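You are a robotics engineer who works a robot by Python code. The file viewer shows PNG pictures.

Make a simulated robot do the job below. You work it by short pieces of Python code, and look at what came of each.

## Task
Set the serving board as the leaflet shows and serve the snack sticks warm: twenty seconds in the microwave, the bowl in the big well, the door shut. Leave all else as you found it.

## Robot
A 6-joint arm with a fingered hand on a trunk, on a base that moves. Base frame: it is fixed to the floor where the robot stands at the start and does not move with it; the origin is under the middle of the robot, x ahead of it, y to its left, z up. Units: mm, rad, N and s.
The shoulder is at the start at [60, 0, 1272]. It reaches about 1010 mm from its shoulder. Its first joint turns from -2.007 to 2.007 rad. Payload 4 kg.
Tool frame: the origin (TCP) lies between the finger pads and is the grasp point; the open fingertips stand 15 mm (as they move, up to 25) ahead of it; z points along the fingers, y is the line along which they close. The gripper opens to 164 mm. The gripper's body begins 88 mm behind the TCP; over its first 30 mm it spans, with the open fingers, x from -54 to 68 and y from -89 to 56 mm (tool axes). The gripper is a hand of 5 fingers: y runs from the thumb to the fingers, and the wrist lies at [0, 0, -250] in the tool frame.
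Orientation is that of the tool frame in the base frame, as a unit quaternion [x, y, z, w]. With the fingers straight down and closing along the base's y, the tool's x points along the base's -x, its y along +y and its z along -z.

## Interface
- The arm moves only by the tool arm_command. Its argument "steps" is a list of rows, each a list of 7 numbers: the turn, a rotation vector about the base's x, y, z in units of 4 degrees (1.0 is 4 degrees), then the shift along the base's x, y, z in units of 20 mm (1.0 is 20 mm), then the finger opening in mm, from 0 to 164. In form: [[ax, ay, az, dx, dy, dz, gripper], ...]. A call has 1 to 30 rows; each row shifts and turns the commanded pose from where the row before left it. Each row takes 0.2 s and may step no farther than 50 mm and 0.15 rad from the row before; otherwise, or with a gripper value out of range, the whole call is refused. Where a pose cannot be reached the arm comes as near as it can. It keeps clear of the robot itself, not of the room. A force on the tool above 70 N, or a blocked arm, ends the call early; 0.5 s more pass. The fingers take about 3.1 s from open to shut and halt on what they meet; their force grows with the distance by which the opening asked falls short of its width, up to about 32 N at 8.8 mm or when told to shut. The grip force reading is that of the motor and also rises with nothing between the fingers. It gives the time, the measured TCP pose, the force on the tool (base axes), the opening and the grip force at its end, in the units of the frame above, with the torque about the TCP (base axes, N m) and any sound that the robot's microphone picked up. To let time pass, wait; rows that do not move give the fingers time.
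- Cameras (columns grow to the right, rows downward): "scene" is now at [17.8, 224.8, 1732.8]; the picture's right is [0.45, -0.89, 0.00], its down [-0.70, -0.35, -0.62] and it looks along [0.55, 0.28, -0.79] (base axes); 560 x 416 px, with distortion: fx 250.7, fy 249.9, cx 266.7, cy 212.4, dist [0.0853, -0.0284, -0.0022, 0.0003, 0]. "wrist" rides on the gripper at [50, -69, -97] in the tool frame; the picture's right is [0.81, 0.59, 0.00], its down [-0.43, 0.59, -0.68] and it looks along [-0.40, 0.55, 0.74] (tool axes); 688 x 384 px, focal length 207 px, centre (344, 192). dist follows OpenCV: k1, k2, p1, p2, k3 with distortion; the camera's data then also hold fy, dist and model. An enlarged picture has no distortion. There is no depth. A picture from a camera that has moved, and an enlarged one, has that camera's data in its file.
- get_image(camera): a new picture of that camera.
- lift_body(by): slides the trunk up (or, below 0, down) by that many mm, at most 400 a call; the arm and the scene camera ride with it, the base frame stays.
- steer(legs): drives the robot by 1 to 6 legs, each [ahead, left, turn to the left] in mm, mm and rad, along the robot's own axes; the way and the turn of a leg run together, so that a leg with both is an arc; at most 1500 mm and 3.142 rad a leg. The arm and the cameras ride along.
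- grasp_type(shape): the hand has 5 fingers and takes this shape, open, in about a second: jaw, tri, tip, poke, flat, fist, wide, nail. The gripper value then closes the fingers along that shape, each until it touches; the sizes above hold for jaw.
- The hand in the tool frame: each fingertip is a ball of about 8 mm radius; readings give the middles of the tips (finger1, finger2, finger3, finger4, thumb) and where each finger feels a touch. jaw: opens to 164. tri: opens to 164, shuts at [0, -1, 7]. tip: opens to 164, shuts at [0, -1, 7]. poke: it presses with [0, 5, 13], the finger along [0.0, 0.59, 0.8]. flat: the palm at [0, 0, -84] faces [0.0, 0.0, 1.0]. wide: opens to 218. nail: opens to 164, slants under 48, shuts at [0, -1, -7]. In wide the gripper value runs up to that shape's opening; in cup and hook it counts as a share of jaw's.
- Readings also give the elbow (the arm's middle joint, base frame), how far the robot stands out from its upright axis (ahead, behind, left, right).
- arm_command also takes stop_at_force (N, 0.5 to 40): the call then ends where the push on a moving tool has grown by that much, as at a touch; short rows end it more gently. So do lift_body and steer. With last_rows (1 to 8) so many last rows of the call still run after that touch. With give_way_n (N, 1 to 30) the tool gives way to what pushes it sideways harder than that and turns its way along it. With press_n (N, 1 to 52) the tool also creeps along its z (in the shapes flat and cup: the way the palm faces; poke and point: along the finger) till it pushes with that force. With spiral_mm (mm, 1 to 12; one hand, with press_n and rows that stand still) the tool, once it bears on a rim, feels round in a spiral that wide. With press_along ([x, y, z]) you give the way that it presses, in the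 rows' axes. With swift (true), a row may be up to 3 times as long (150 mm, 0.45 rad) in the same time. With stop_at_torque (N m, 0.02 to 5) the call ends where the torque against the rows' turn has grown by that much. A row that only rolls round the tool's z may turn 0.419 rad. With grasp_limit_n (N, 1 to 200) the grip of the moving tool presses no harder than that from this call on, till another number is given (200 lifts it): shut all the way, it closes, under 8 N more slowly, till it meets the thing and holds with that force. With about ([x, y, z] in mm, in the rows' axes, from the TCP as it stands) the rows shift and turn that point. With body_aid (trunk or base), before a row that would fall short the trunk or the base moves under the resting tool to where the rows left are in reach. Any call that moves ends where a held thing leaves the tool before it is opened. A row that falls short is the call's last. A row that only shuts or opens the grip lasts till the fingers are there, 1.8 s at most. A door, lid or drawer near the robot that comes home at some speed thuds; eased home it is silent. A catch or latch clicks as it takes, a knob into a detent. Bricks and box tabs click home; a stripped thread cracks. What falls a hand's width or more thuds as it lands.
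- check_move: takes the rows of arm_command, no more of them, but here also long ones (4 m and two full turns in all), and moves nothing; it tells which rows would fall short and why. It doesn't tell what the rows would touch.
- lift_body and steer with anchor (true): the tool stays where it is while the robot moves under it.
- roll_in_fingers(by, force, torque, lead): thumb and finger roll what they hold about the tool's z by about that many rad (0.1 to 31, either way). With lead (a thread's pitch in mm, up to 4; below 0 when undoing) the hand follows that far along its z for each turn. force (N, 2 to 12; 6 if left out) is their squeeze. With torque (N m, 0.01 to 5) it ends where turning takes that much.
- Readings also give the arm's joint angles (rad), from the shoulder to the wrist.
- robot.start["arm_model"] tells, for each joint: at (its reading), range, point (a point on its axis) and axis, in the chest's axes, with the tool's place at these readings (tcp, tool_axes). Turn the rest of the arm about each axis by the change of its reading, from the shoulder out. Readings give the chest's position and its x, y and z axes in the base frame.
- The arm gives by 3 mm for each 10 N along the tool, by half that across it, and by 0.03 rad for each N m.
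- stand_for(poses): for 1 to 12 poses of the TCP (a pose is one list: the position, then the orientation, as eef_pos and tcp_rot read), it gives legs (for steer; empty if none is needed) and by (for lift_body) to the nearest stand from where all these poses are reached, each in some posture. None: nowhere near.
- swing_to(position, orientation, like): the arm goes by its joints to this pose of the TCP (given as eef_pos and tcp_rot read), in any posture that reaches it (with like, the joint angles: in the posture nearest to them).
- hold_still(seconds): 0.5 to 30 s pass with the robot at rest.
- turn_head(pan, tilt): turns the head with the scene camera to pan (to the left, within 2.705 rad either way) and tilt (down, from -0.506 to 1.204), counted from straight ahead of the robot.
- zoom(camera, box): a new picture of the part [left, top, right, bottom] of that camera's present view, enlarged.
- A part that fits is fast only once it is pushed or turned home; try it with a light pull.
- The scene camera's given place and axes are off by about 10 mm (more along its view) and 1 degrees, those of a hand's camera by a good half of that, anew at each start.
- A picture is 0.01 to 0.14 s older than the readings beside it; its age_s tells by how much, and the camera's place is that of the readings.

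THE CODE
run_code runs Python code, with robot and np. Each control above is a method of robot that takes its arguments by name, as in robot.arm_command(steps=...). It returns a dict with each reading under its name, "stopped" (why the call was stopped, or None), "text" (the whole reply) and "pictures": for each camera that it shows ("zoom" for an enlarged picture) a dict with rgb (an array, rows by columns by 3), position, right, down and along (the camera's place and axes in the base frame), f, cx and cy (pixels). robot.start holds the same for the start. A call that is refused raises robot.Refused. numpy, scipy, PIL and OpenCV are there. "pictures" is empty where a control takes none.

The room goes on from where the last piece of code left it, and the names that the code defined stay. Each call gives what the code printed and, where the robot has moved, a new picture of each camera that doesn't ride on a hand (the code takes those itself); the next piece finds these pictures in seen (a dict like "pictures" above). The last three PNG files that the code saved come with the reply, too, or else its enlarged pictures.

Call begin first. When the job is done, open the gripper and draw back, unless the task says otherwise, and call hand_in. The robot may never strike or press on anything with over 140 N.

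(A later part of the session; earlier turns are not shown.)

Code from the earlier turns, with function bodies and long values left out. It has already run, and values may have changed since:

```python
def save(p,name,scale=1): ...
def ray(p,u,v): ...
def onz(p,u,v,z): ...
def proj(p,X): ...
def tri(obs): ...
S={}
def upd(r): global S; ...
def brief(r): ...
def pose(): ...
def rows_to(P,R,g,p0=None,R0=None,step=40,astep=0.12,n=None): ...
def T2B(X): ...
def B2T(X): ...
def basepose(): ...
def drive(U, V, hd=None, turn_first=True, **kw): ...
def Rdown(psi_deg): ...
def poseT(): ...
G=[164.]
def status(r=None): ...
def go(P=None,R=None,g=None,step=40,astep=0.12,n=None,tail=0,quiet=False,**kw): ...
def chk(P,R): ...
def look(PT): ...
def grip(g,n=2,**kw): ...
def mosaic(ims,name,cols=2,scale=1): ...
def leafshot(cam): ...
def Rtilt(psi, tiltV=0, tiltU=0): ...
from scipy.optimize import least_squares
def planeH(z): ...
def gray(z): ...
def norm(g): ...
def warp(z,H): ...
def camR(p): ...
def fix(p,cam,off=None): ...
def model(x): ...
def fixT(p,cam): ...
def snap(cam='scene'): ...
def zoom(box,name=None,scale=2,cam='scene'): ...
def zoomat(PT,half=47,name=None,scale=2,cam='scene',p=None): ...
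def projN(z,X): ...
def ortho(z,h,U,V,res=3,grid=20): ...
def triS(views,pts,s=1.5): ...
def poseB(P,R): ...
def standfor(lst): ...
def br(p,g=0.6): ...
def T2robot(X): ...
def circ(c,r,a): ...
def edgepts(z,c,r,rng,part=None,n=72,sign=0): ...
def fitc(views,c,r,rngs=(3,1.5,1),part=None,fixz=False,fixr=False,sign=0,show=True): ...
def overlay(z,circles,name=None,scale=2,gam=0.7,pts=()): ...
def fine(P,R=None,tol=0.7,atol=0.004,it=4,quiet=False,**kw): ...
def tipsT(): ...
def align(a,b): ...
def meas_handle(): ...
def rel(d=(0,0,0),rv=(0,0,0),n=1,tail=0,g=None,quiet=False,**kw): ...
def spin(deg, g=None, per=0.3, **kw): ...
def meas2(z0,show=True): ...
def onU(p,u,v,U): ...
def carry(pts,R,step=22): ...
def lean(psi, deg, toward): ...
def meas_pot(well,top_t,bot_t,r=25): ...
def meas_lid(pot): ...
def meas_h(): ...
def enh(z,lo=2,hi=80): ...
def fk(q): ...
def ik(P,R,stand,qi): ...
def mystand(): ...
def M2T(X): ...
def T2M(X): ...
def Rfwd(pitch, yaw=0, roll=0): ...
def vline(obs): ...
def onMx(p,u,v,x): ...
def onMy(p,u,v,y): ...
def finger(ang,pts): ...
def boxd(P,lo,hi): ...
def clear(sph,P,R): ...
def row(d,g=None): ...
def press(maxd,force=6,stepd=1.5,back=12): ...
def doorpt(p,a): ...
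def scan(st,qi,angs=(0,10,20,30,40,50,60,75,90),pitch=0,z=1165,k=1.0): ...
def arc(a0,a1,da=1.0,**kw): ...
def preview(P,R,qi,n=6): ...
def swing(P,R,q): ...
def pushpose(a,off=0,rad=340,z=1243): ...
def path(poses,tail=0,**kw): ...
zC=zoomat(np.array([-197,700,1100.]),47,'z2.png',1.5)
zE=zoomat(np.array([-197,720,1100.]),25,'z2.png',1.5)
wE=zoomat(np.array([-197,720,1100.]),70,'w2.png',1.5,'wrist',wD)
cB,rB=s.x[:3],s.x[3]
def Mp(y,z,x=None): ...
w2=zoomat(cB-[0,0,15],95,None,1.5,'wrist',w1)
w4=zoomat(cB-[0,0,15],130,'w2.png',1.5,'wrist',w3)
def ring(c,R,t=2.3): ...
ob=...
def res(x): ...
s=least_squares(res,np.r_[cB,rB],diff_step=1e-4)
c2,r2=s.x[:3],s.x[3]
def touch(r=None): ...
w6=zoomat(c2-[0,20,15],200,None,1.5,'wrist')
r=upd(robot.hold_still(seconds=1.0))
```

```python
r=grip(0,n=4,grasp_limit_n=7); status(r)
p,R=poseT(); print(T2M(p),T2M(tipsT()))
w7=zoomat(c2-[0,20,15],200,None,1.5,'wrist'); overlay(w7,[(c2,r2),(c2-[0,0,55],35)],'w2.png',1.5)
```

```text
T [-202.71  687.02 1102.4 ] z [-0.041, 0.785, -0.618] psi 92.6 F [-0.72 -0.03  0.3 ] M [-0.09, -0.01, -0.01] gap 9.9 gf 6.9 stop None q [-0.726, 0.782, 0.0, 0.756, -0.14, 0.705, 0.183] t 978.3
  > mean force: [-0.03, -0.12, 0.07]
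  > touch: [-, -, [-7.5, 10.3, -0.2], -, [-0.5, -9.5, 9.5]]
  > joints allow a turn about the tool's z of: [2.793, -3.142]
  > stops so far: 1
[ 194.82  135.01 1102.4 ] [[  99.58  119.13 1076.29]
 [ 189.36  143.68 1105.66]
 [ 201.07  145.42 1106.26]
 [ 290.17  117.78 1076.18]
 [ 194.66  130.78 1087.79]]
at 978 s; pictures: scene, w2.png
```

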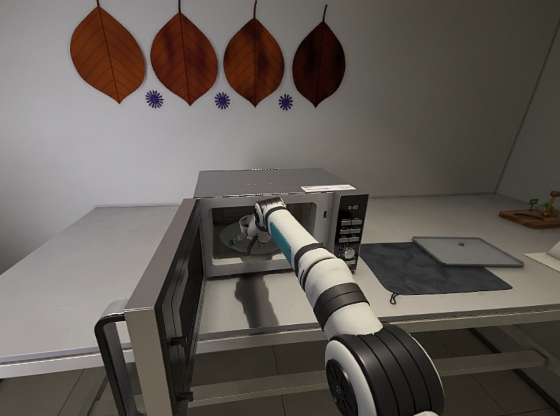

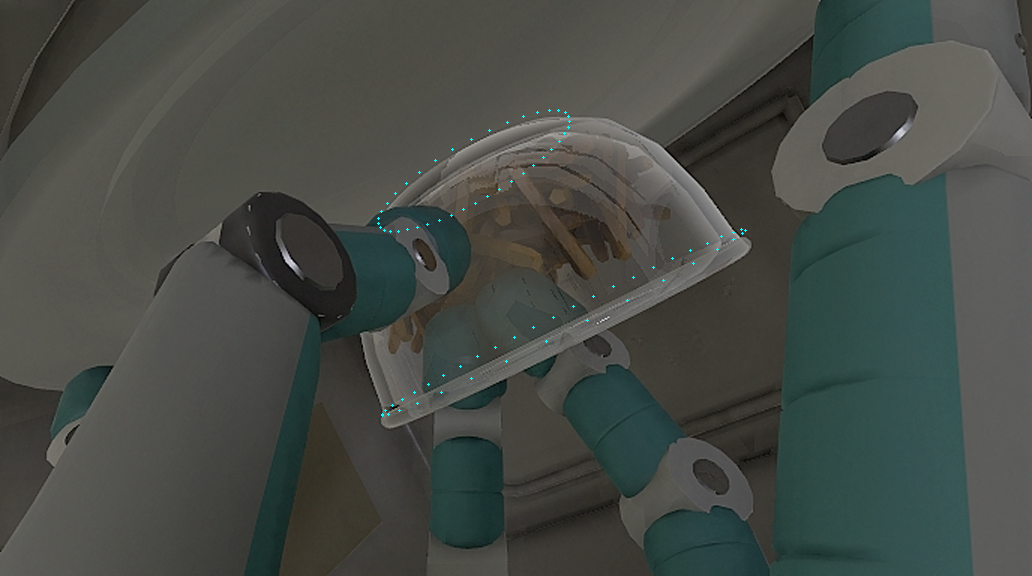

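```python
r=go(Mp(125,1109.5),Rfwd(38),n=4,tail=4,stop_at_force=8)
p,R=poseT(); print(T2M(p),T2M(tipsT()))
def bowlview(name='w2.png'):
    p,R=poseT(); c=p+Rfwd(38).apply([0,0,0])+(R*Rfwd(38).inv()).apply(c2-M2T(np.array([194.8,135,1102.4])))
    v=zoomat(c-[0,20,15],200,None,1.5,'wrist'); overlay(v,[(c,r2),(c-[0,0,55],35)],name,1.5); return v
w8=bowlview()
z=zoomat(np.array([-206,700,1110.]),35,'z.png',1.5)
```

```text
T [-204.2   677.59 1110.8 ] z [-0.044, 0.787, -0.616] psi 93.0 F [-0.96 -0.21 -2.9 ] M [-0.1, 0.01, 0.0] gap 9.9 gf 7.0 stop None q [-0.726, 0.733, 0.0, 0.819, -0.134, 0.686, 0.175] t 980.5
  > mean force: [-0.09, 0.15, -2.28]
  > touch: [-, -, -, -, [-0.2, -9.1, 9.8]]
  > joints allow a turn about the tool's z of: [2.793, -3.142]
  > stops so far: 1
[ 192.84  125.67 1110.8 ] [[  97.73  109.34 1084.46]
 [ 187.33  134.31 1114.08]
 [ 199.02  136.1  1114.7 ]
 [ 281.63  112.02 1085.18]
 [ 192.73  121.48 1096.18]]
at 981 s; pictures: scene, w2.png, z.png
```

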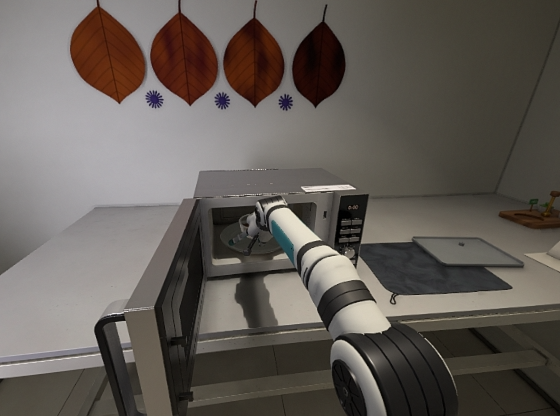

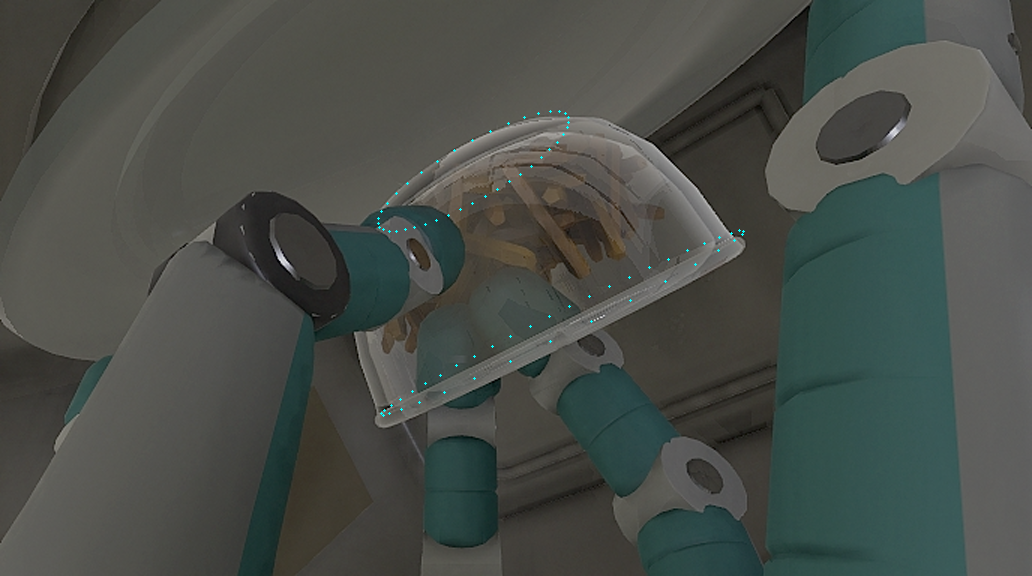

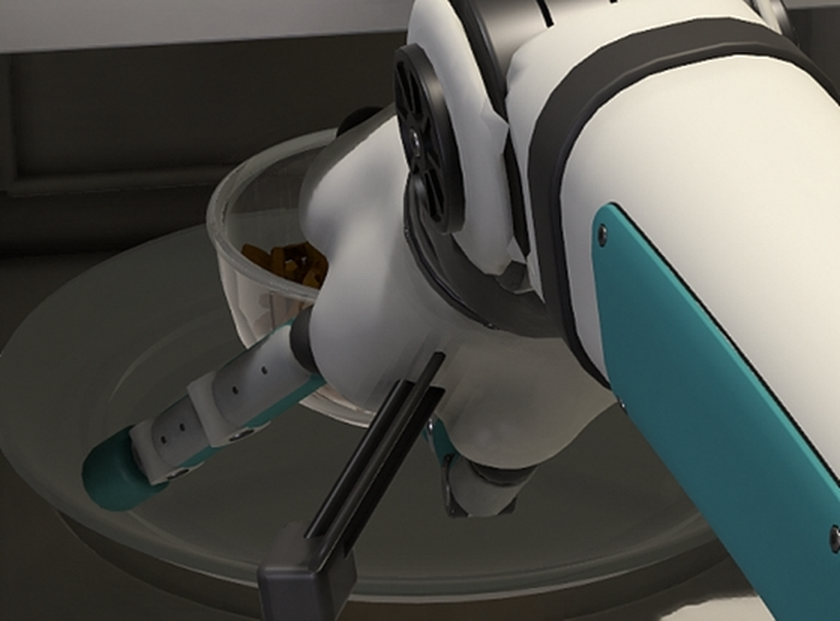

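```python
R38=Rfwd(38)
r=carry([Mp(105,1116),Mp(75,1123),Mp(20,1125)],R38,step=7)
w8=bowlview()
r=upd(robot.hold_still(seconds=0.5)); status(r)
```

```text
T [-197.12  571.19 1124.2 ] z [-0.047, 0.786, -0.616] psi 93.3 F [-0.4  0.2 -2.3] M [-0.08, 0.01, 0.01] gap 9.7 gf 6.8 stop None q [-0.745, 0.353, 0.0, 1.37, -0.202, 0.522, 0.258] t 984.3
  > touch: [-, -, -, -, [0.0, -9.2, 10.5]]
  > joints allow a turn about the tool's z of: [2.618, -3.316]
  > stops so far: 1
T [-196.98  571.67 1124.2 ] z [-0.047, 0.787, -0.615] psi 93.1 F [-0.16 -0.12 -2.3 ] M [-0.13, 0.01, 0.0] gap 9.7 gf 7.1 stop None q [-0.745, 0.353, 0.0, 1.368, -0.202, 0.524, 0.258] t 984.8
  > mean force: [0.1, -0.27, -2.27]
  > touch: [-, -, -, -, [0.7, -8.7, 10.4]]
  > stops so far: 1
at 985 s; pictures: scene, w2.png
```

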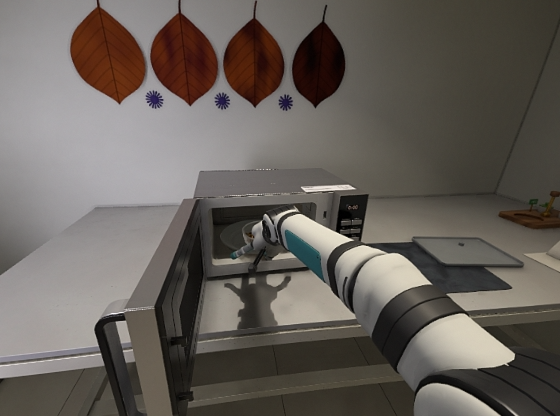

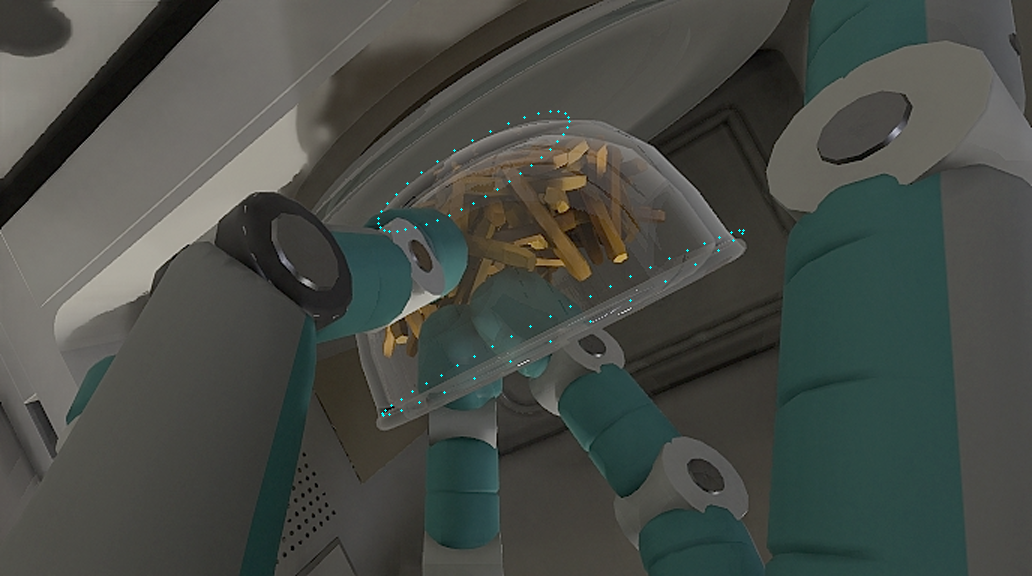

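```python
r=carry([Mp(-100,1125),Mp(-130,1100)],R38,step=10)
r=go(Mp(-136,1048),Rfwd(43),step=8,tail=1)
w8=bowlview()
look([-190,480,1030])
z=zoomat(np.array([-190,470,1030.]),50,'z.png',1.5)
```

```text
T [-189.3   421.71 1100.3 ] z [-0.032, 0.787, -0.616] psi 93.5 F [ 0.14 -0.52 -2.3 ] M [-0.13, -0.01, 0.05] gap 9.7 gf 7.1 stop None q [-0.803, -0.052, 0.0, 1.925, -0.414, 0.401, 0.499] t 988.5
  > touch: [-, -, -, -, [0.4, -9.8, 8.6]]
  > joints allow a turn about the tool's z of: [2.443, -3.491]
  > stops so far: 1
T [-189.81  417.86 1049.1 ] z [-0.037, 0.732, -0.68] psi 92.6 F [ 0.08 -0.44 -2.4 ] M [-0.14, -0.05, -0.01] gap 9.7 gf 6.8 stop None q [-0.798, -0.003, 0.0, 1.967, -0.374, 0.386, 0.482] t 990.5
  > touch: [-, -, -, -, [0.5, -7.3, 8.8]]
  > joints allow a turn about the tool's z of: [2.443, -3.491]
  > stops so far: 1
at 992 s; pictures: scene, w2.png, z.png
```

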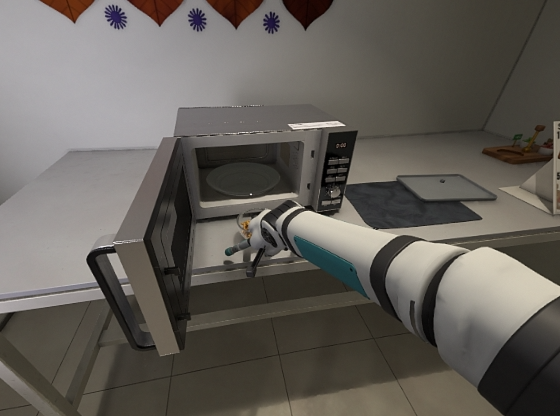

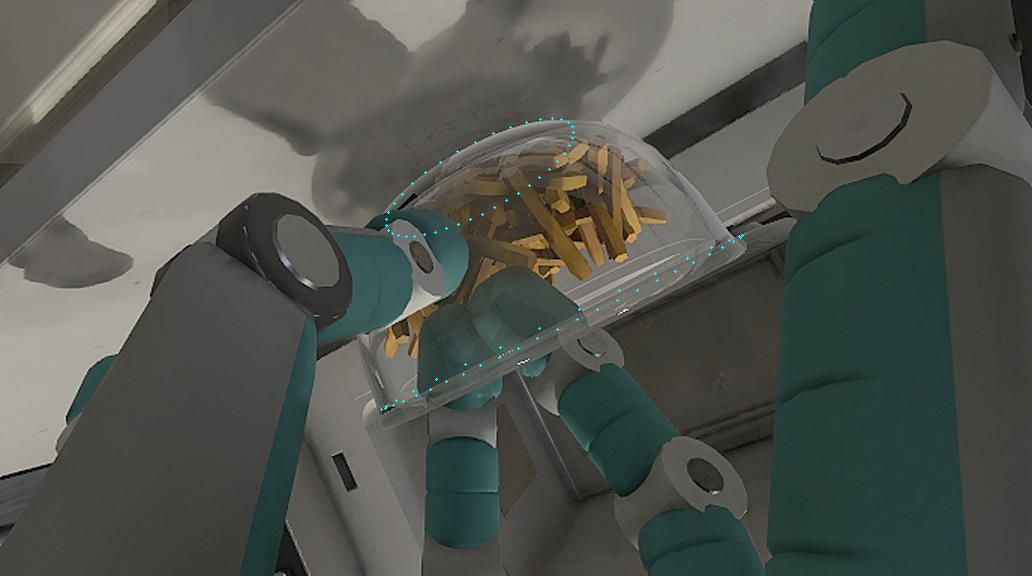

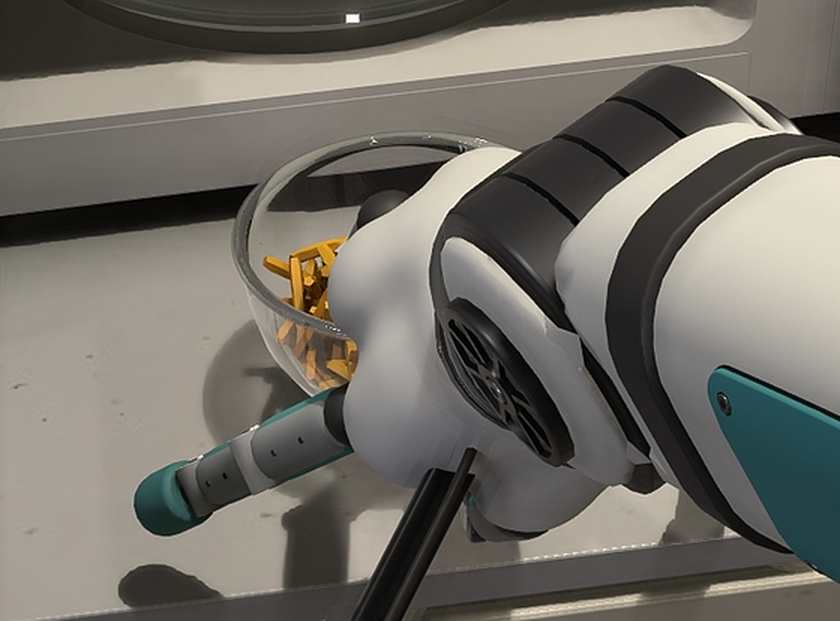

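```python
r=rel((0,0,-24),n=12,stop_at_force=1.8)
r=upd(robot.hold_still(seconds=0.6)); status(r)
w8=bowlview()
```

```text
T [-189.38  416.93 1033.  ] z [-0.039, 0.733, -0.679] psi 92.5 F [-0.25  0.68 -1.4 ] M [-0.08, -0.01, 0.0] gap 9.7 gf 7.0 stop stopped in row 11: the force on the tool changed by as much as was asked; the commanded pose now lies on the row's line, as far along as the tool got q [-0.798, 0.012, 0.0, 1.991, -0.414, 0.347, 0.524] t 994.3
  > touch: [-, -, -, -, [0.4, -7.3, 9.3]]
  > joints allow a turn about the tool's z of: [2.443, -3.491]
  > stops so far: 1
  > stopped in row 11: the force on the tool changed by as much as was asked; the commanded pose now lies on the row's line, as far along as the tool got
T [-189.36  417.07 1033.1 ] z [-0.039, 0.733, -0.679] psi 92.5 F [ 0.44 -0.42 -2.  ] M [-0.12, -0.0, -0.01] gap 9.7 gf 6.7 stop None q [-0.798, 0.012, 0.0, 1.991, -0.412, 0.347, 0.524] t 994.9
  > mean force: [-0.01, 0.15, -1.65]
  > touch: [-, -, -, -, [0.3, -8.2, 8.9]]
  > stops so far: 1
at 995 s; pictures: scene, w2.png
```

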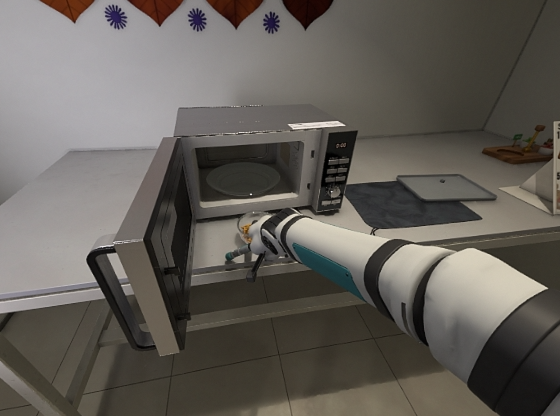

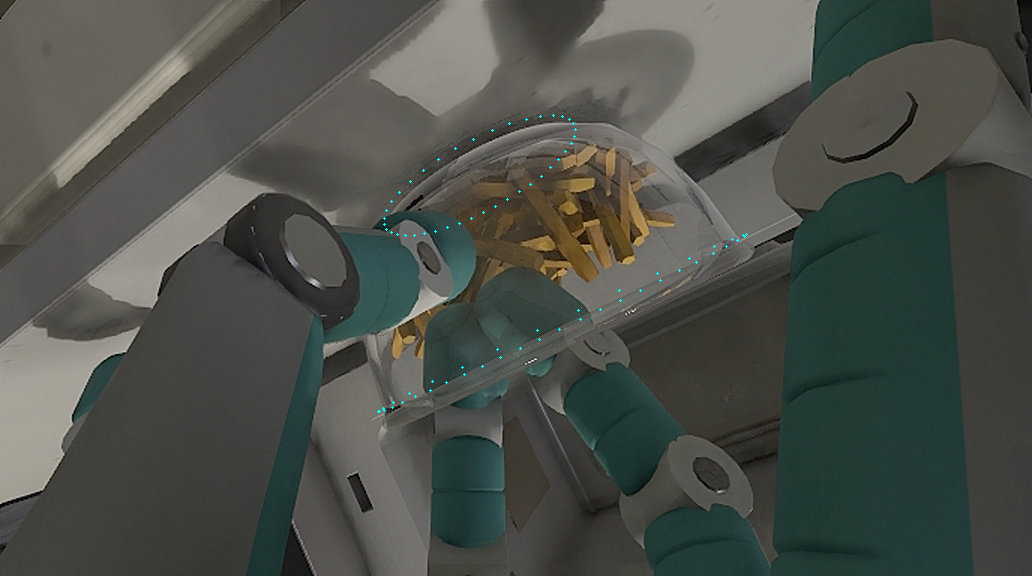

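```python
r=rel((0,0,-2),n=2,tail=3)
for g in (15,22,32): r=grip(g,n=1)
r=grip(32,n=2); status(r)
w8=bowlview()
print(T2M(tipsT()))
```

```text
T [-189.68  416.83 1032.3 ] z [-0.037, 0.735, -0.677] psi 92.5 F [ 0.26 -0.18  0.4 ] M [-0.03, 0.02, -0.03] gap 9.7 gf 6.9 stop None q [-0.798, 0.01, 0.0, 1.998, -0.422, 0.342, 0.534] t 995.9
  > mean force: [-0.39, -0.77, 1.24]
  > touch: [-, -, -, -, [0.2, -7.2, 9.4]]
  > joints allow a turn about the tool's z of: [2.443, -3.491]
  > stops so far: 1
T [-188.72  416.55 1031.2 ] z [-0.038, 0.727, -0.685] psi 92.4 F [0.18 0.26 0.2 ] M [-0.01, -0.02, -0.02] gap 31.2 gf 0.1 stop None q [-0.794, 0.016, 0.0, 1.99, -0.398, 0.351, 0.511] t 999.7
  > mean force: [0.2, -0.32, 0.13]
  > joints allow a turn about the tool's z of: [2.443, -3.491]
  > stops so far: 1
[[  81.69 -169.5  1012.28]
 [ 180.77 -117.44 1040.94]
 [ 208.66 -118.62 1040.15]
 [ 306.09 -169.36 1012.87]
 [ 194.19 -147.79 1010.33]]
at 1000 s; pictures: scene, w2.png
```

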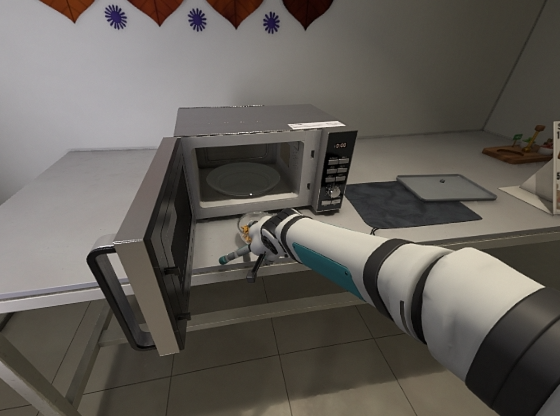

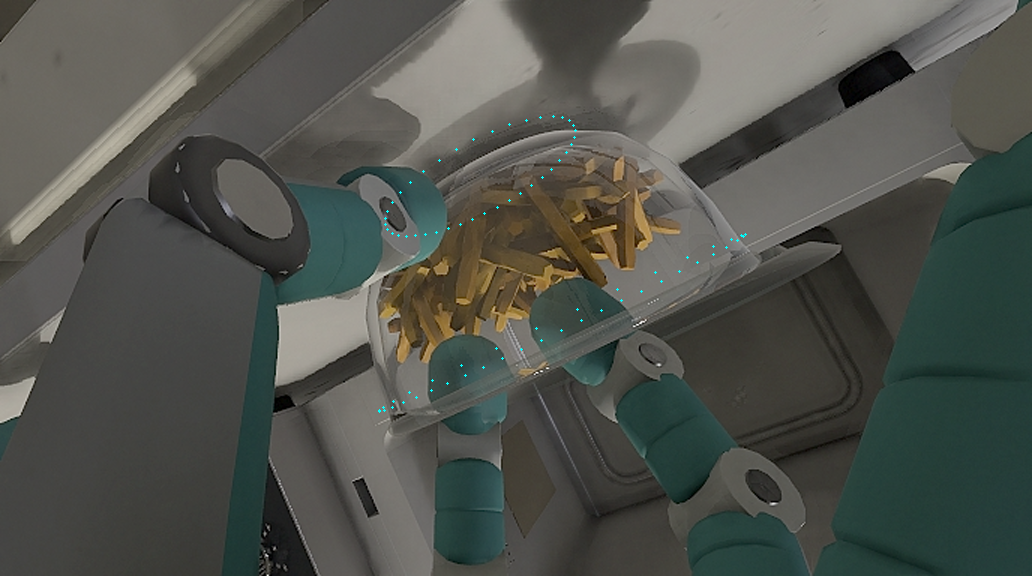

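```python
r=go(Mp(-138,1048),Rfwd(43),g=46,n=3,stop_at_force=2.5)
r=go(Mp(-146,1075),Rfwd(43),g=52,n=4,stop_at_force=2.5)
r=go(Mp(-150,1160),Rfwd(50),quiet=True)
r=upd(robot.lift_body(by=330,anchor=True)); status(r); print(mystand())
look([-190,480,1030])
z=zoomat(np.array([-190,470,1030.]),50,'z.png',1.5)
```

```text
T [-188.78  416.13 1046.3 ] z [-0.044, 0.732, -0.679] psi 93.1 F [ 0.59  1.06 -0.2 ] M [-0.02, 0.02, 0.0] gap 44.7 gf 0.0 stop None q [-0.792, -0.005, 0.0, 1.976, -0.358, 0.374, 0.457] t 1000.8
  > joints allow a turn about the tool's z of: [2.443, -3.491]
  > stops so far: 1
T [-188.06  406.22 1075.  ] z [-0.034, 0.732, -0.681] psi 93.1 F [ 0.66 -0.38 -0.1 ] M [0.0, 0.03, 0.0] gap 51.3 gf 0.0 stop None q [-0.803, -0.054, 0.0, 1.953, -0.335, 0.45, 0.435] t 1002.6
  > joints allow a turn about the tool's z of: [2.618, -3.491]
  > stops so far: 1
T [-189.06  400.51 1159.4 ] z [-0.031, 0.645, -0.763] psi 92.9 F [-0.14 -0.48 -1.  ] M [0.01, -0.03, 0.0] gap 51.5 gf 0.0 stop None q [-0.796, 0.305, 0.0, 2.143, -1.597, 0.119, 1.742] t 1008.9
  > stops so far: 1
(np.float64(-108.50109128649264), np.float64(-234.37272279350296), -0.5617963267948967, 1313.6)
at 1010 s; pictures: scene, z.png
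```

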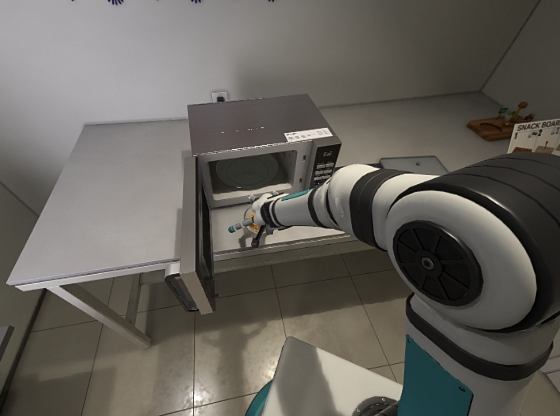

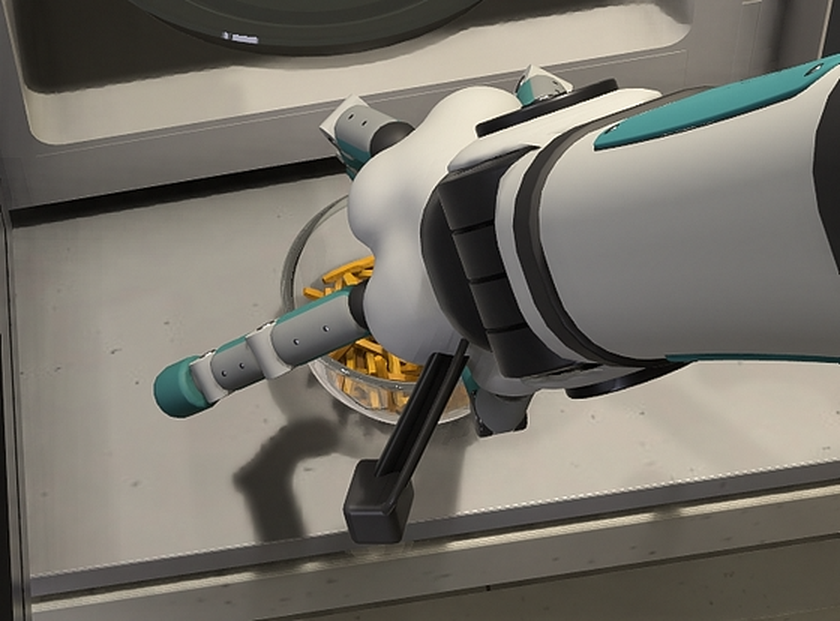

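```python
c3=Mp(-77,1047)
go([c3[0],c3[1]-40,1150],Rfwd(75),quiet=False)
r=upd(robot.grasp_type(shape='jaw')); G[0]=164.
R66=Rdown(66)
go([c3[0],c3[1],1115],R66,g=160,tail=1)
w9=snap('wrist'); wz=zoomat(c3,130,None,1.5,'wrist',w9)
z9=zoomat(c3,40,None,1.5)
overlay(wz,[(c3,r2)],'w2.png',1.5); overlay(z9,[(c3,r2)],'z.png',1.5)
```

```text
T [-190.02  401.3  1160.7 ] z [-0.035, 0.63, -0.776] psi 92.8 F [-0.52 -0.14 -0.1 ] M [0.02, 0.01, 0.0] gap 51.5 gf 0.0 stop None q [-0.792, 0.311, 0.0, 2.126, -1.333, 0.115, 1.477] t 1010.7
  > out of reach, approached as far as the arm can: row 1 (row 1: the arm can't take that pose from this posture; short by 7.0 mm and 0.087 rad)
  > joints allow a turn about the tool's z of: [1.571, -4.538]
  > stops so far: 1
T [-192.17  477.27 1115.4 ] z [0.003, -0.006, -1.0] psi 66.0 F [0.3 0.1 1.3] M [-0.01, -0.01, 0.01] gap 159.5 gf 0.1 stop None q [-0.728, 0.843, 0.0, 1.211, 0.002, 1.091, 0.586] t 1014.0
  > joints allow a turn about the tool's z of: [2.269, -3.491]
  > stops so far: 1
at 1014 s; pictures: scene, w2.png, z.png
```

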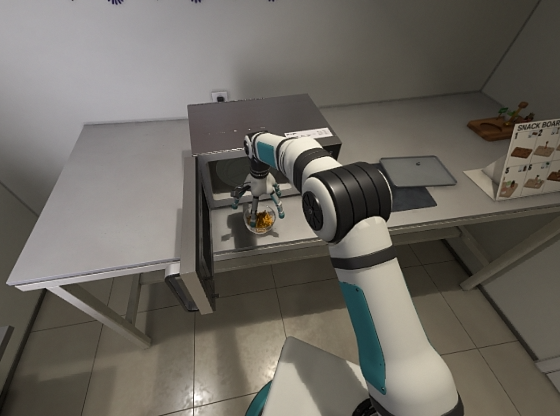

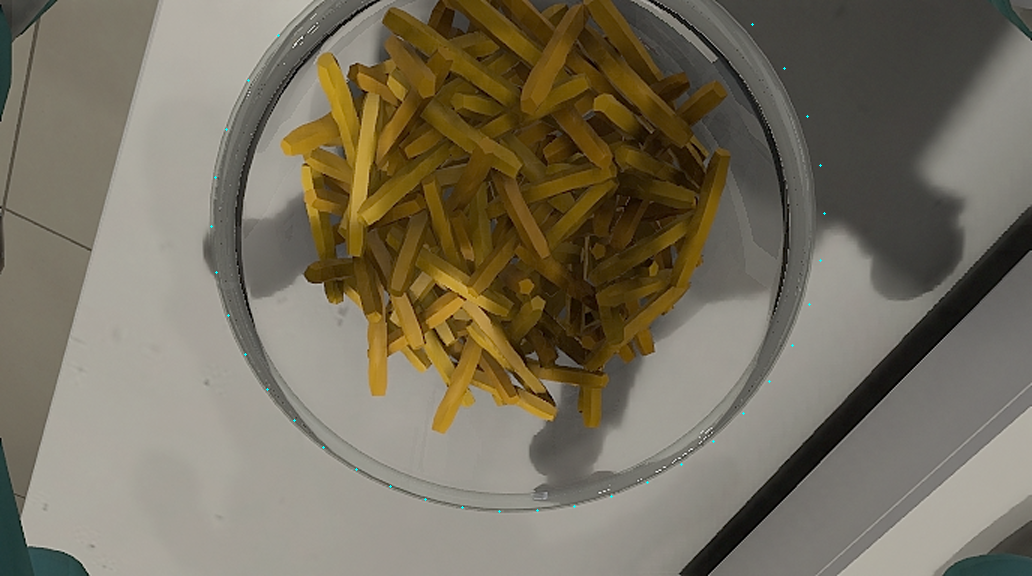

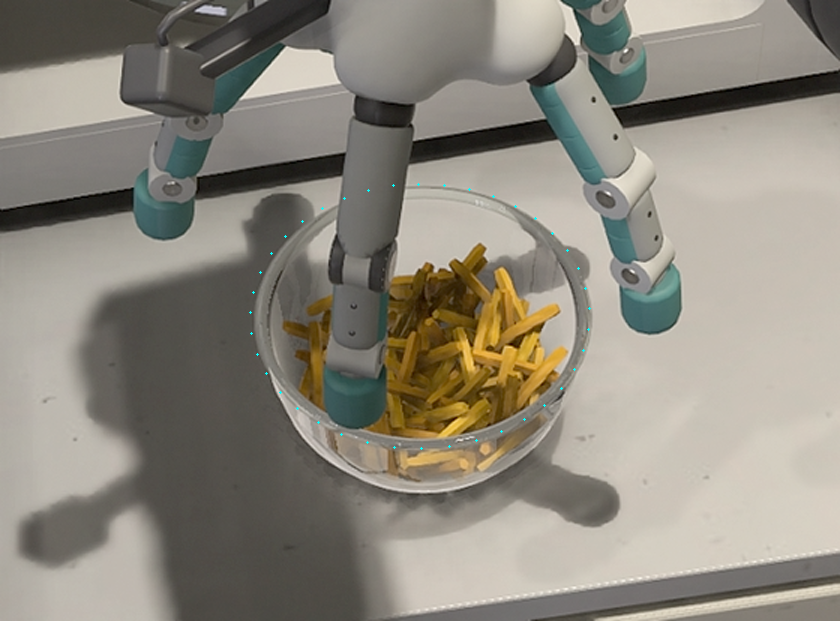

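```python
c3f,r3=fitc([wz,z9],c3,60.5,rngs=(3,2,1.2),fixz=True)
tgt=np.array([c3f[0],c3f[1],1037.5])
go(tgt+[0,0,30],R66,g=152,step=25,quiet=True)
go(tgt,R66,step=8,stop_at_force=3)
fine(tgt,R66,it=1)
r=grip(90,n=4,grasp_limit_n=16); status(r); print(tipsT())
```

```text
c [-191.34  474.5  1047.  ] d 122.3 inl 81 / 112
T [-194.16  475.43 1034.9 ] z [0.004, 0.0, -1.0] psi 66.0 F [ 0.16 -0.38 -0.5 ] M [-0.05, 0.0, 0.02] gap 151.6 gf 0.1 stop None q [-0.731, 0.953, 0.0, 1.225, -0.003, 0.962, 0.592] t 1016.6
  > joints allow a turn about the tool's z of: [2.269, -3.491]
  > stops so far: 1
T [-189.76  475.2  1037.2 ] z [0.004, 0.0, -1.0] psi 66.0 F [0.12 0.34 0.3 ] M [0.04, 0.02, -0.03] gap 151.6 gf 0.2 stop None q [-0.726, 0.944, 0.0, 1.236, -0.002, 0.96, 0.586] t 1017.2
  > joints allow a turn about the tool's z of: [2.269, -3.491]
  > stops so far: 1
T [-190.48  473.3  1038.4 ] z [0.004, -0.002, -1.0] psi 66.3 F [ 0.66  0.12 -0.3 ] M [-0.03, 0.0, 0.01] gap 108.6 gf 15.7 stop None q [-0.728, 0.942, 0.0, 1.237, -0.003, 0.96, 0.588] t 1020.1
  > mean force: [0.12, 0.12, 0.02]
  > touch: [[54.3, -16.2, 5.9], [32.6, 44.7, 6.3], [-31.7, 45.5, 5.8], [-54.7, -17.2, 5.5], [-0.6, -60.5, -6.1]]
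  > joints allow a turn about the tool's z of: [2.269, -3.491]
  > stops so far: 1
[[-252.98  479.14 1031.23]
 [-203.05  532.35 1030.96]
 [-138.07  504.02 1032.07]
 [-145.11  432.29 1031.55]
 [-216.45  414.59 1031.78]]
at 1020 s; pictures: scene
```

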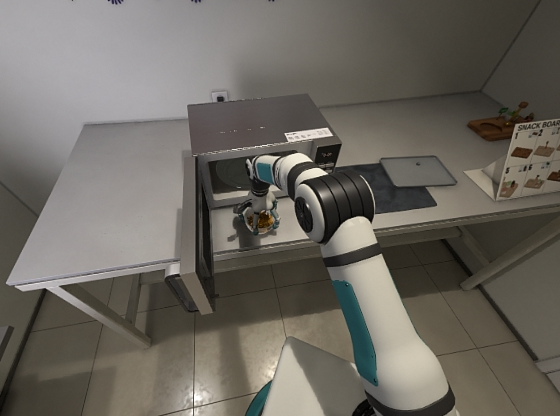

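```python
r=rel((0,0,24),n=4,tail=4)
p,R=poseT()
cH=np.array([c3f[0],c3f[1],p[2]+8.6])
wz2=zoomat(cH,260,None,1.5,'wrist'); z10=zoomat(cH,35,None)
cH,rH=fitc([wz2,z10],cH,61,rngs=(3,2,1.2),fixr=True)
offB=R.inv().apply(cH-p); print(offB)
overlay(wz2,[(cH,rH)],'w2.png',1.5); overlay(z10,[(cH,rH)],'z.png',1.5)
```

```text
T [-191.62  474.69 1061.8 ] z [0.004, -0.002, -1.0] psi 66.1 F [-0.19 -0.76 -2.4 ] M [0.0, -0.02, 0.0] gap 108.3 gf 15.6 stop None q [-0.728, 0.904, 0.0, 1.239, -0.002, 0.997, 0.588] t 1021.8
  > mean force: [-0.11, 0.13, -2.06]
  > touch: [[54.2, -16.4, 6.1], [32.0, 46.0, 5.4], [-32.7, 44.9, 6.4], [-54.1, -16.6, 5.7], [-1.2, -60.2, -5.6]]
  > joints allow a turn about the tool's z of: [2.269, -3.491]
  > stops so far: 1
c [-189.7   476.54 1067.11] d 122.0 inl 60 / 104
[-1.03  2.47 -5.31]
at 1022 s; pictures: scene, w2.png, z.png
```

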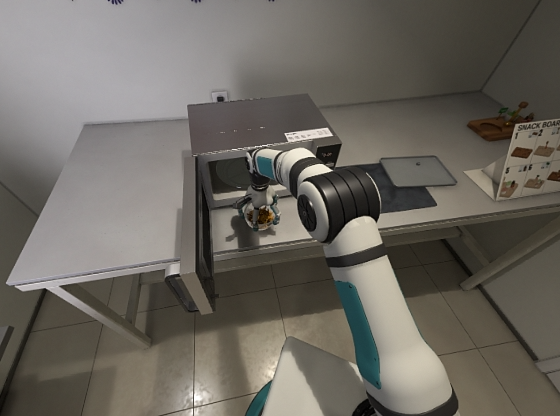

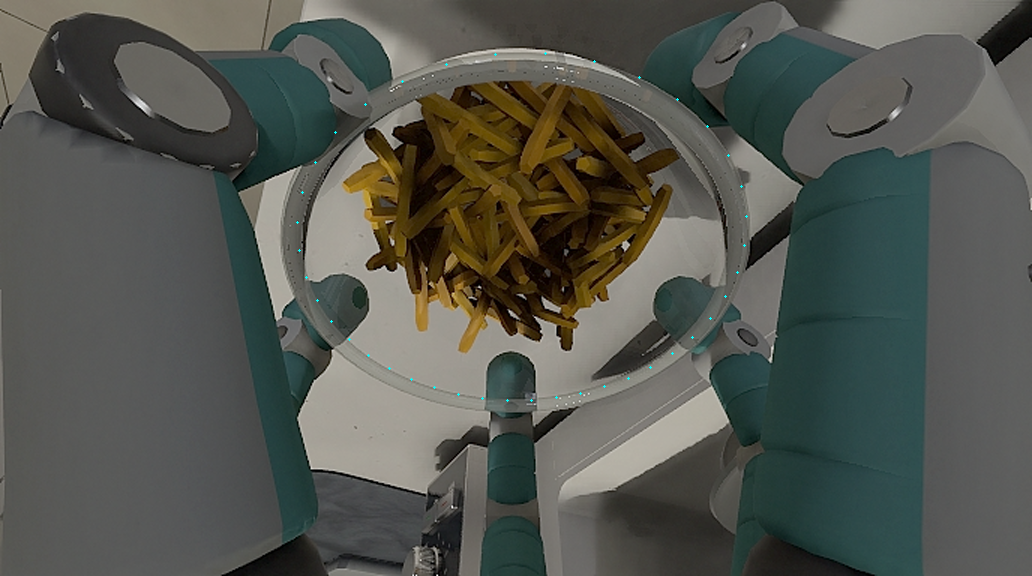

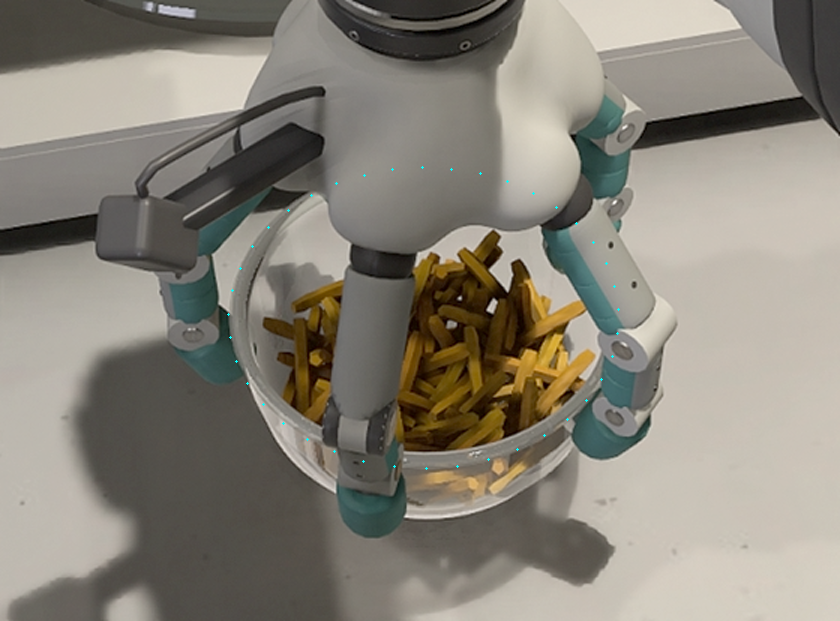

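```python
carry([np.array([-170,420,1150.]),np.array([-60,380,1230.])],R66,step=30)
r=upd(robot.lift_body(by=1458-mystand()[3])); status(r); print(mystand())
carry([np.array([86,378,1400.])],R66,step=30)
look([700,700,1000])
drive(926,100,None); status()
look([1122,886,1010])
```

```text
T [ -56.77  377.74 1228.1 ] z [-0.006, 0.003, -1.0] psi 65.6 F [ 1.24  0.17 -1.9 ] M [0.03, 0.01, 0.02] gap 108.0 gf 16.3 stop None q [-0.517, 0.407, 0.0, 1.618, 0.007, 1.114, 0.38] t 1024.7
  > touch: [[53.9, -15.8, 6.0], [32.2, 46.2, 6.1], [-33.4, 44.9, 6.2], [-54.3, -16.9, 6.4], [-0.6, -58.4, -6.2]]
  > joints allow a turn about the tool's z of: [2.618, -3.316]
  > stops so far: 1
T [ -56.85  377.68 1373.5 ] z [-0.006, 0.003, -1.0] psi 65.6 F [ 0.32  0.24 -2.  ] M [-0.01, 0.01, 0.03] gap 107.7 gf 16.5 stop None q [-0.515, 0.408, 0.0, 1.621, 0.007, 1.108, 0.379] t 1027.1
  > touch: [[54.3, -15.1, 6.0], [31.7, 45.8, 6.1], [-32.4, 44.6, 6.1], [-54.1, -15.8, 5.7], [-1.2, -59.5, -5.5]]
  > stops so far: 1
(np.float64(-108.50109128649264), np.float64(-234.37272279350296), -0.5617963267948967, 1460.4)
T [  85.55  376.91 1400.3 ] z [0.002, 0.0, -1.0] psi 66.0 F [-0.32 -0.24 -1.7 ] M [-0.02, -0.01, 0.03] gap 107.9 gf 15.5 stop None q [-0.271, 0.449, 0.0, 1.491, 0.0, 1.201, 0.129] t 1028.9
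  > touch: [[54.3, -15.8, 5.8], [32.6, 46.1, 6.2], [-32.4, 46.3, 6.6], [-54.2, -15.7, 5.6], [-0.5, -59.4, -6.3]]
  > joints allow a turn about the tool's z of: [2.793, -3.142]
  > stops so far: 1
base [925.99  91.52  -0.56] None
T [1118.55  703.31 1400.2 ] z [0.002, -0.002, -1.0] psi 66.6 F [ 0.3 -0.4 -1.9] M [0.01, 0.01, 0.0] gap 108.1 gf 15.7 stop None q [-0.272, 0.45, 0.0, 1.489, 0.0, 1.201, 0.131] t 1037.0
  > touch: [[53.9, -15.5, 6.5], [32.2, 45.4, 6.5], [-32.3, 45.6, 6.8], [-53.6, -15.9, 6.1], [-1.4, -59.0, -5.5]]
  > stops so far: 1
at 1038 s; pictures: scene
```

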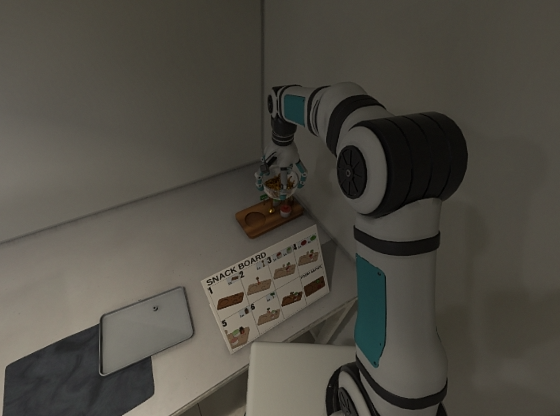

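```python
zl=zoomat(np.array([994,510,1125.]),75,'l.png',1.5)
drive(926,272,None); status()
W=np.array([1122.3,886.4,1012.5])
carry([np.array([W[0],W[1],1230.])],R66,step=25)
look(W)
z11=zoomat(W+[60,0,60],50,None); overlay(z11,[(W,50.5)],'z.png',1.5)
w11=snap('wrist'); overlay(w11,[(W,50.5)],'w.png',1.5)
```

```text
base [929.13 267.74  -0.55] None
T [1120.87  882.66 1400.9 ] z [0.002, -0.002, -1.0] psi 66.6 F [ 0.66  0.62 -2.7 ] M [0.0, 0.03, 0.02] gap 108.7 gf 16.2 stop None q [-0.272, 0.449, 0.0, 1.491, 0.0, 1.201, 0.131] t 1040.5
  > touch: [[53.9, -16.1, 6.3], [31.3, 45.5, 6.0], [-31.2, 45.1, 6.5], [-54.2, -16.5, 6.6], [-1.0, -58.9, -6.2]]
  > stops so far: 1
T [1124.24  886.01 1228.2 ] z [0.0, -0.004, -1.0] psi 65.9 F [ 0.02  0.64 -1.7 ] M [-0.0, 0.02, -0.02] gap 108.2 gf 16.3 stop None q [-0.267, 0.674, 0.0, 1.599, -0.002, 0.869, 0.136] t 1042.4
  > touch: [[54.4, -15.6, 6.1], [30.9, 45.9, 5.8], [-32.3, 45.6, 5.9], [-54.0, -16.6, 6.1], [-1.4, -58.4, -5.9]]
  > joints allow a turn about the tool's z of: [2.793, -3.142]
  > stops so far: 1
at 1043 s; pictures: scene, l.png, z.png, w.png
```

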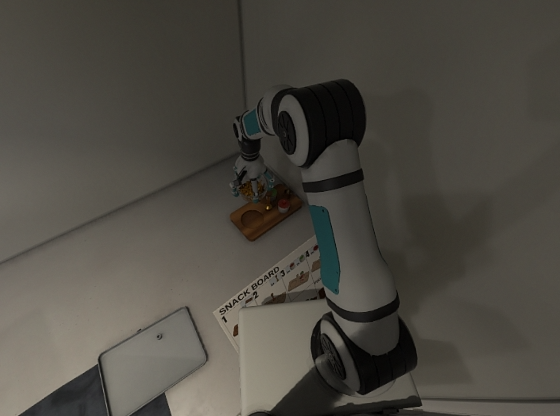

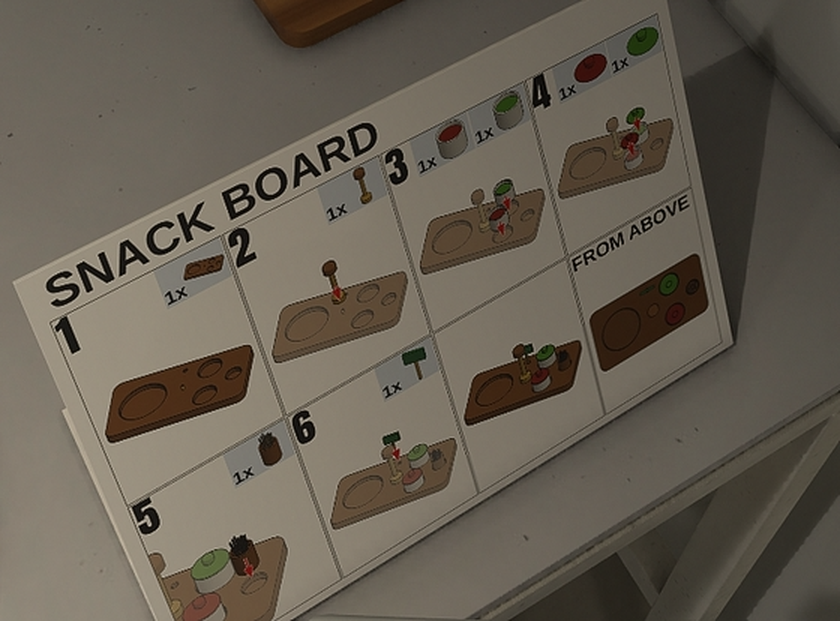

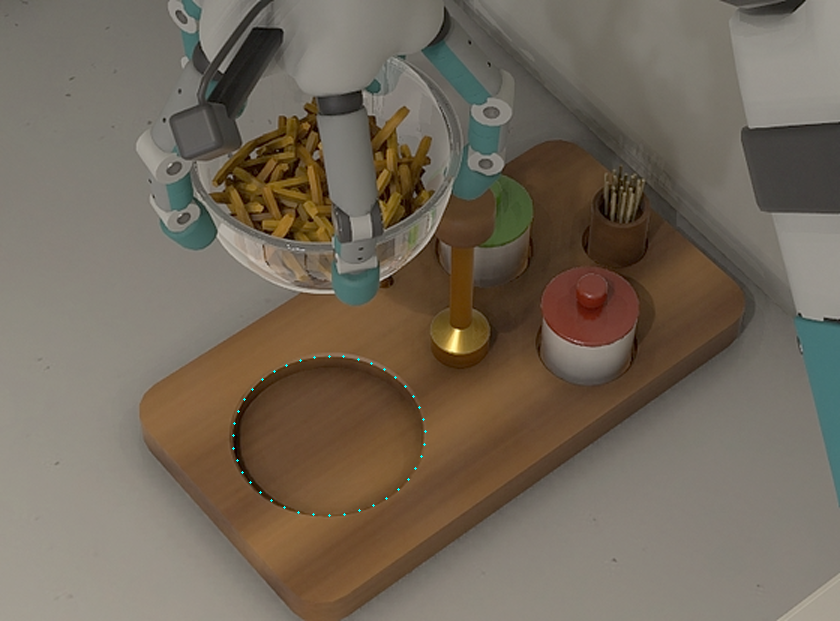

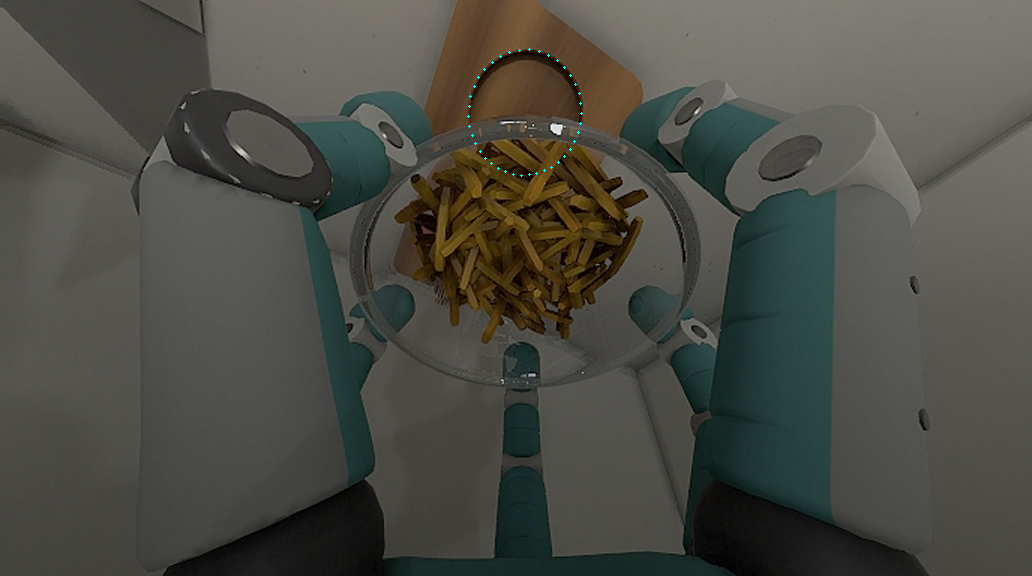

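```python
carry([np.array([1010,900,1200.])],R66,step=25)
z12=zoomat(np.array([1190,915,1060.]),32,None)
pts=[(1205+d,950,z) for d in (-20,-10,0,10,20) for z in (1056,1076)]+[(1212,890,1137)]
overlay(z12,[(W,50.5),(np.array([W[0],W[1],1060]),88)],'z.png',1.5,0.7,pts)
```

```text
T [1009.43  901.93 1201.4 ] z [-0.004, -0.0, -1.0] psi 65.9 F [-0.3 -0.1 -1.8] M [-0.02, -0.01, 0.02] gap 108.3 gf 15.5 stop None q [-0.466, 0.709, 0.0, 1.623, 0.005, 0.808, 0.328] t 1045.0
  > touch: [[53.6, -15.7, 6.0], [30.2, 46.4, 6.0], [-33.6, 44.5, 6.1], [-54.1, -15.7, 6.3], [-2.0, -59.5, -6.3]]
  > joints allow a turn about the tool's z of: [2.618, -3.316]
  > stops so far: 1
at 1045 s; pictures: scene, z.png
```

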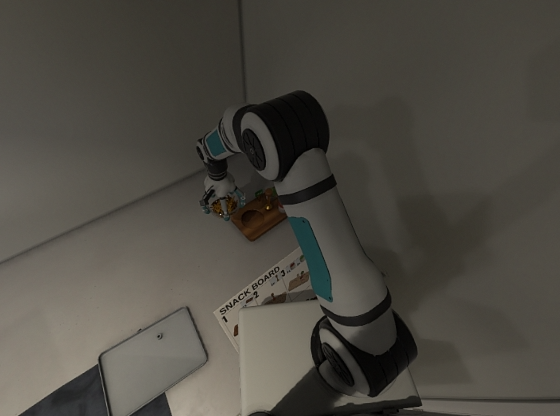

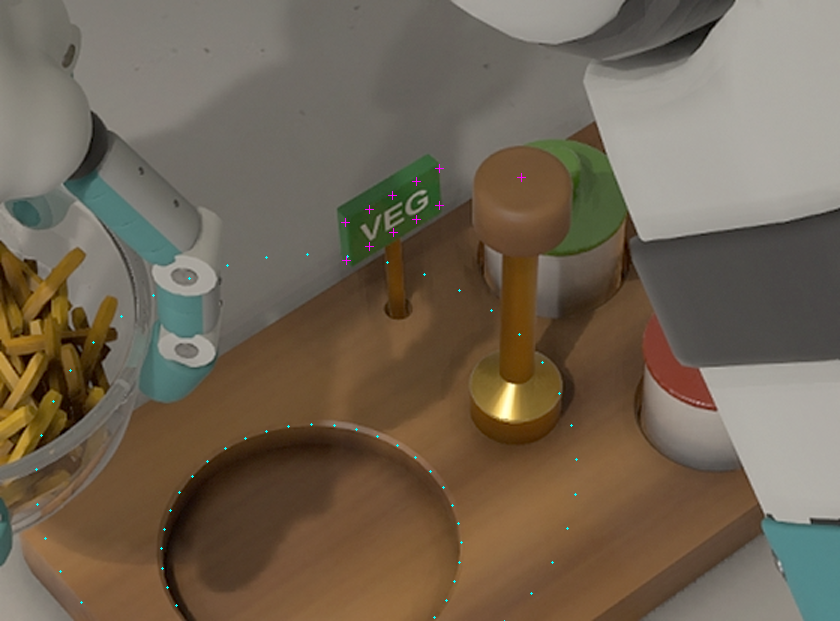

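```python
R65=Rdown(65)
Wc=np.array([W[0]+0.3,W[1]+0.3])
carry([np.r_[Wc,1200.]],R65,step=25)
fine(np.r_[Wc,1195.],R65,it=2,quiet=True)
r=go(np.r_[Wc,1085.],R65,step=10,stop_at_force=3)
if not r['stopped']: fine(np.r_[Wc,1083.],R65,it=2)
p,R=poseT()
z13=zoomat(np.array([1150,900,1060.]),32,None)
overlay(z13,[(W,50.5),(p+[0,0,8.6],61)],'z.png',1.5)
```

```text
T [1120.94  884.08 1200.3 ] z [-0.001, 0.006, -1.0] psi 65.0 F [-0.14  0.52 -2.2 ] M [-0.02, 0.01, 0.03] gap 108.3 gf 16.0 stop None q [-0.272, 0.716, 0.0, 1.613, 0.003, 0.808, 0.154] t 1046.6
  > touch: [[53.9, -16.4, 5.1], [30.9, 47.0, 6.7], [-32.4, 45.5, 6.4], [-54.0, -16.5, 5.8], [-0.5, -58.6, -5.1]]
  > joints allow a turn about the tool's z of: [2.793, -3.142]
  > stops so far: 1
T [1122.66  885.96 1085.6 ] z [0.002, 0.0, -1.0] psi 65.0 F [-0.24  0.32 -2.2 ] M [0.04, 0.01, 0.01] gap 107.9 gf 16.0 stop None q [-0.272, 0.942, 0.0, 1.548, 0.0, 0.648, 0.157] t 1054.1
  > touch: [[54.0, -16.1, 5.2], [30.9, 47.0, 6.0], [-31.8, 46.2, 5.5], [-54.0, -15.8, 6.8], [-0.6, -59.4, -6.0]]
  > joints allow a turn about the tool's z of: [2.793, -3.142]
  > stops so far: 1
T [1123.51  887.34 1082.8 ] z [-0.005, 0.006, -1.0] psi 65.1 F [ 0.23  1.04 -2.4 ] M [-0.01, 0.02, 0.0] gap 108.2 gf 16.3 stop None q [-0.269, 0.948, 0.0, 1.548, 0.012, 0.641, 0.143] t 1055.9
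  > touch: [[54.0, -16.2, 6.3], [31.6, 46.9, 6.2], [-32.2, 45.8, 5.9], [-54.4, -15.3, 6.3], [0.1, -59.3, -5.6]]
  > joints allow a turn about the tool's z of: [2.793, -3.142]
  > stops so far: 1
at 1056 s; pictures: scene, z.png
```

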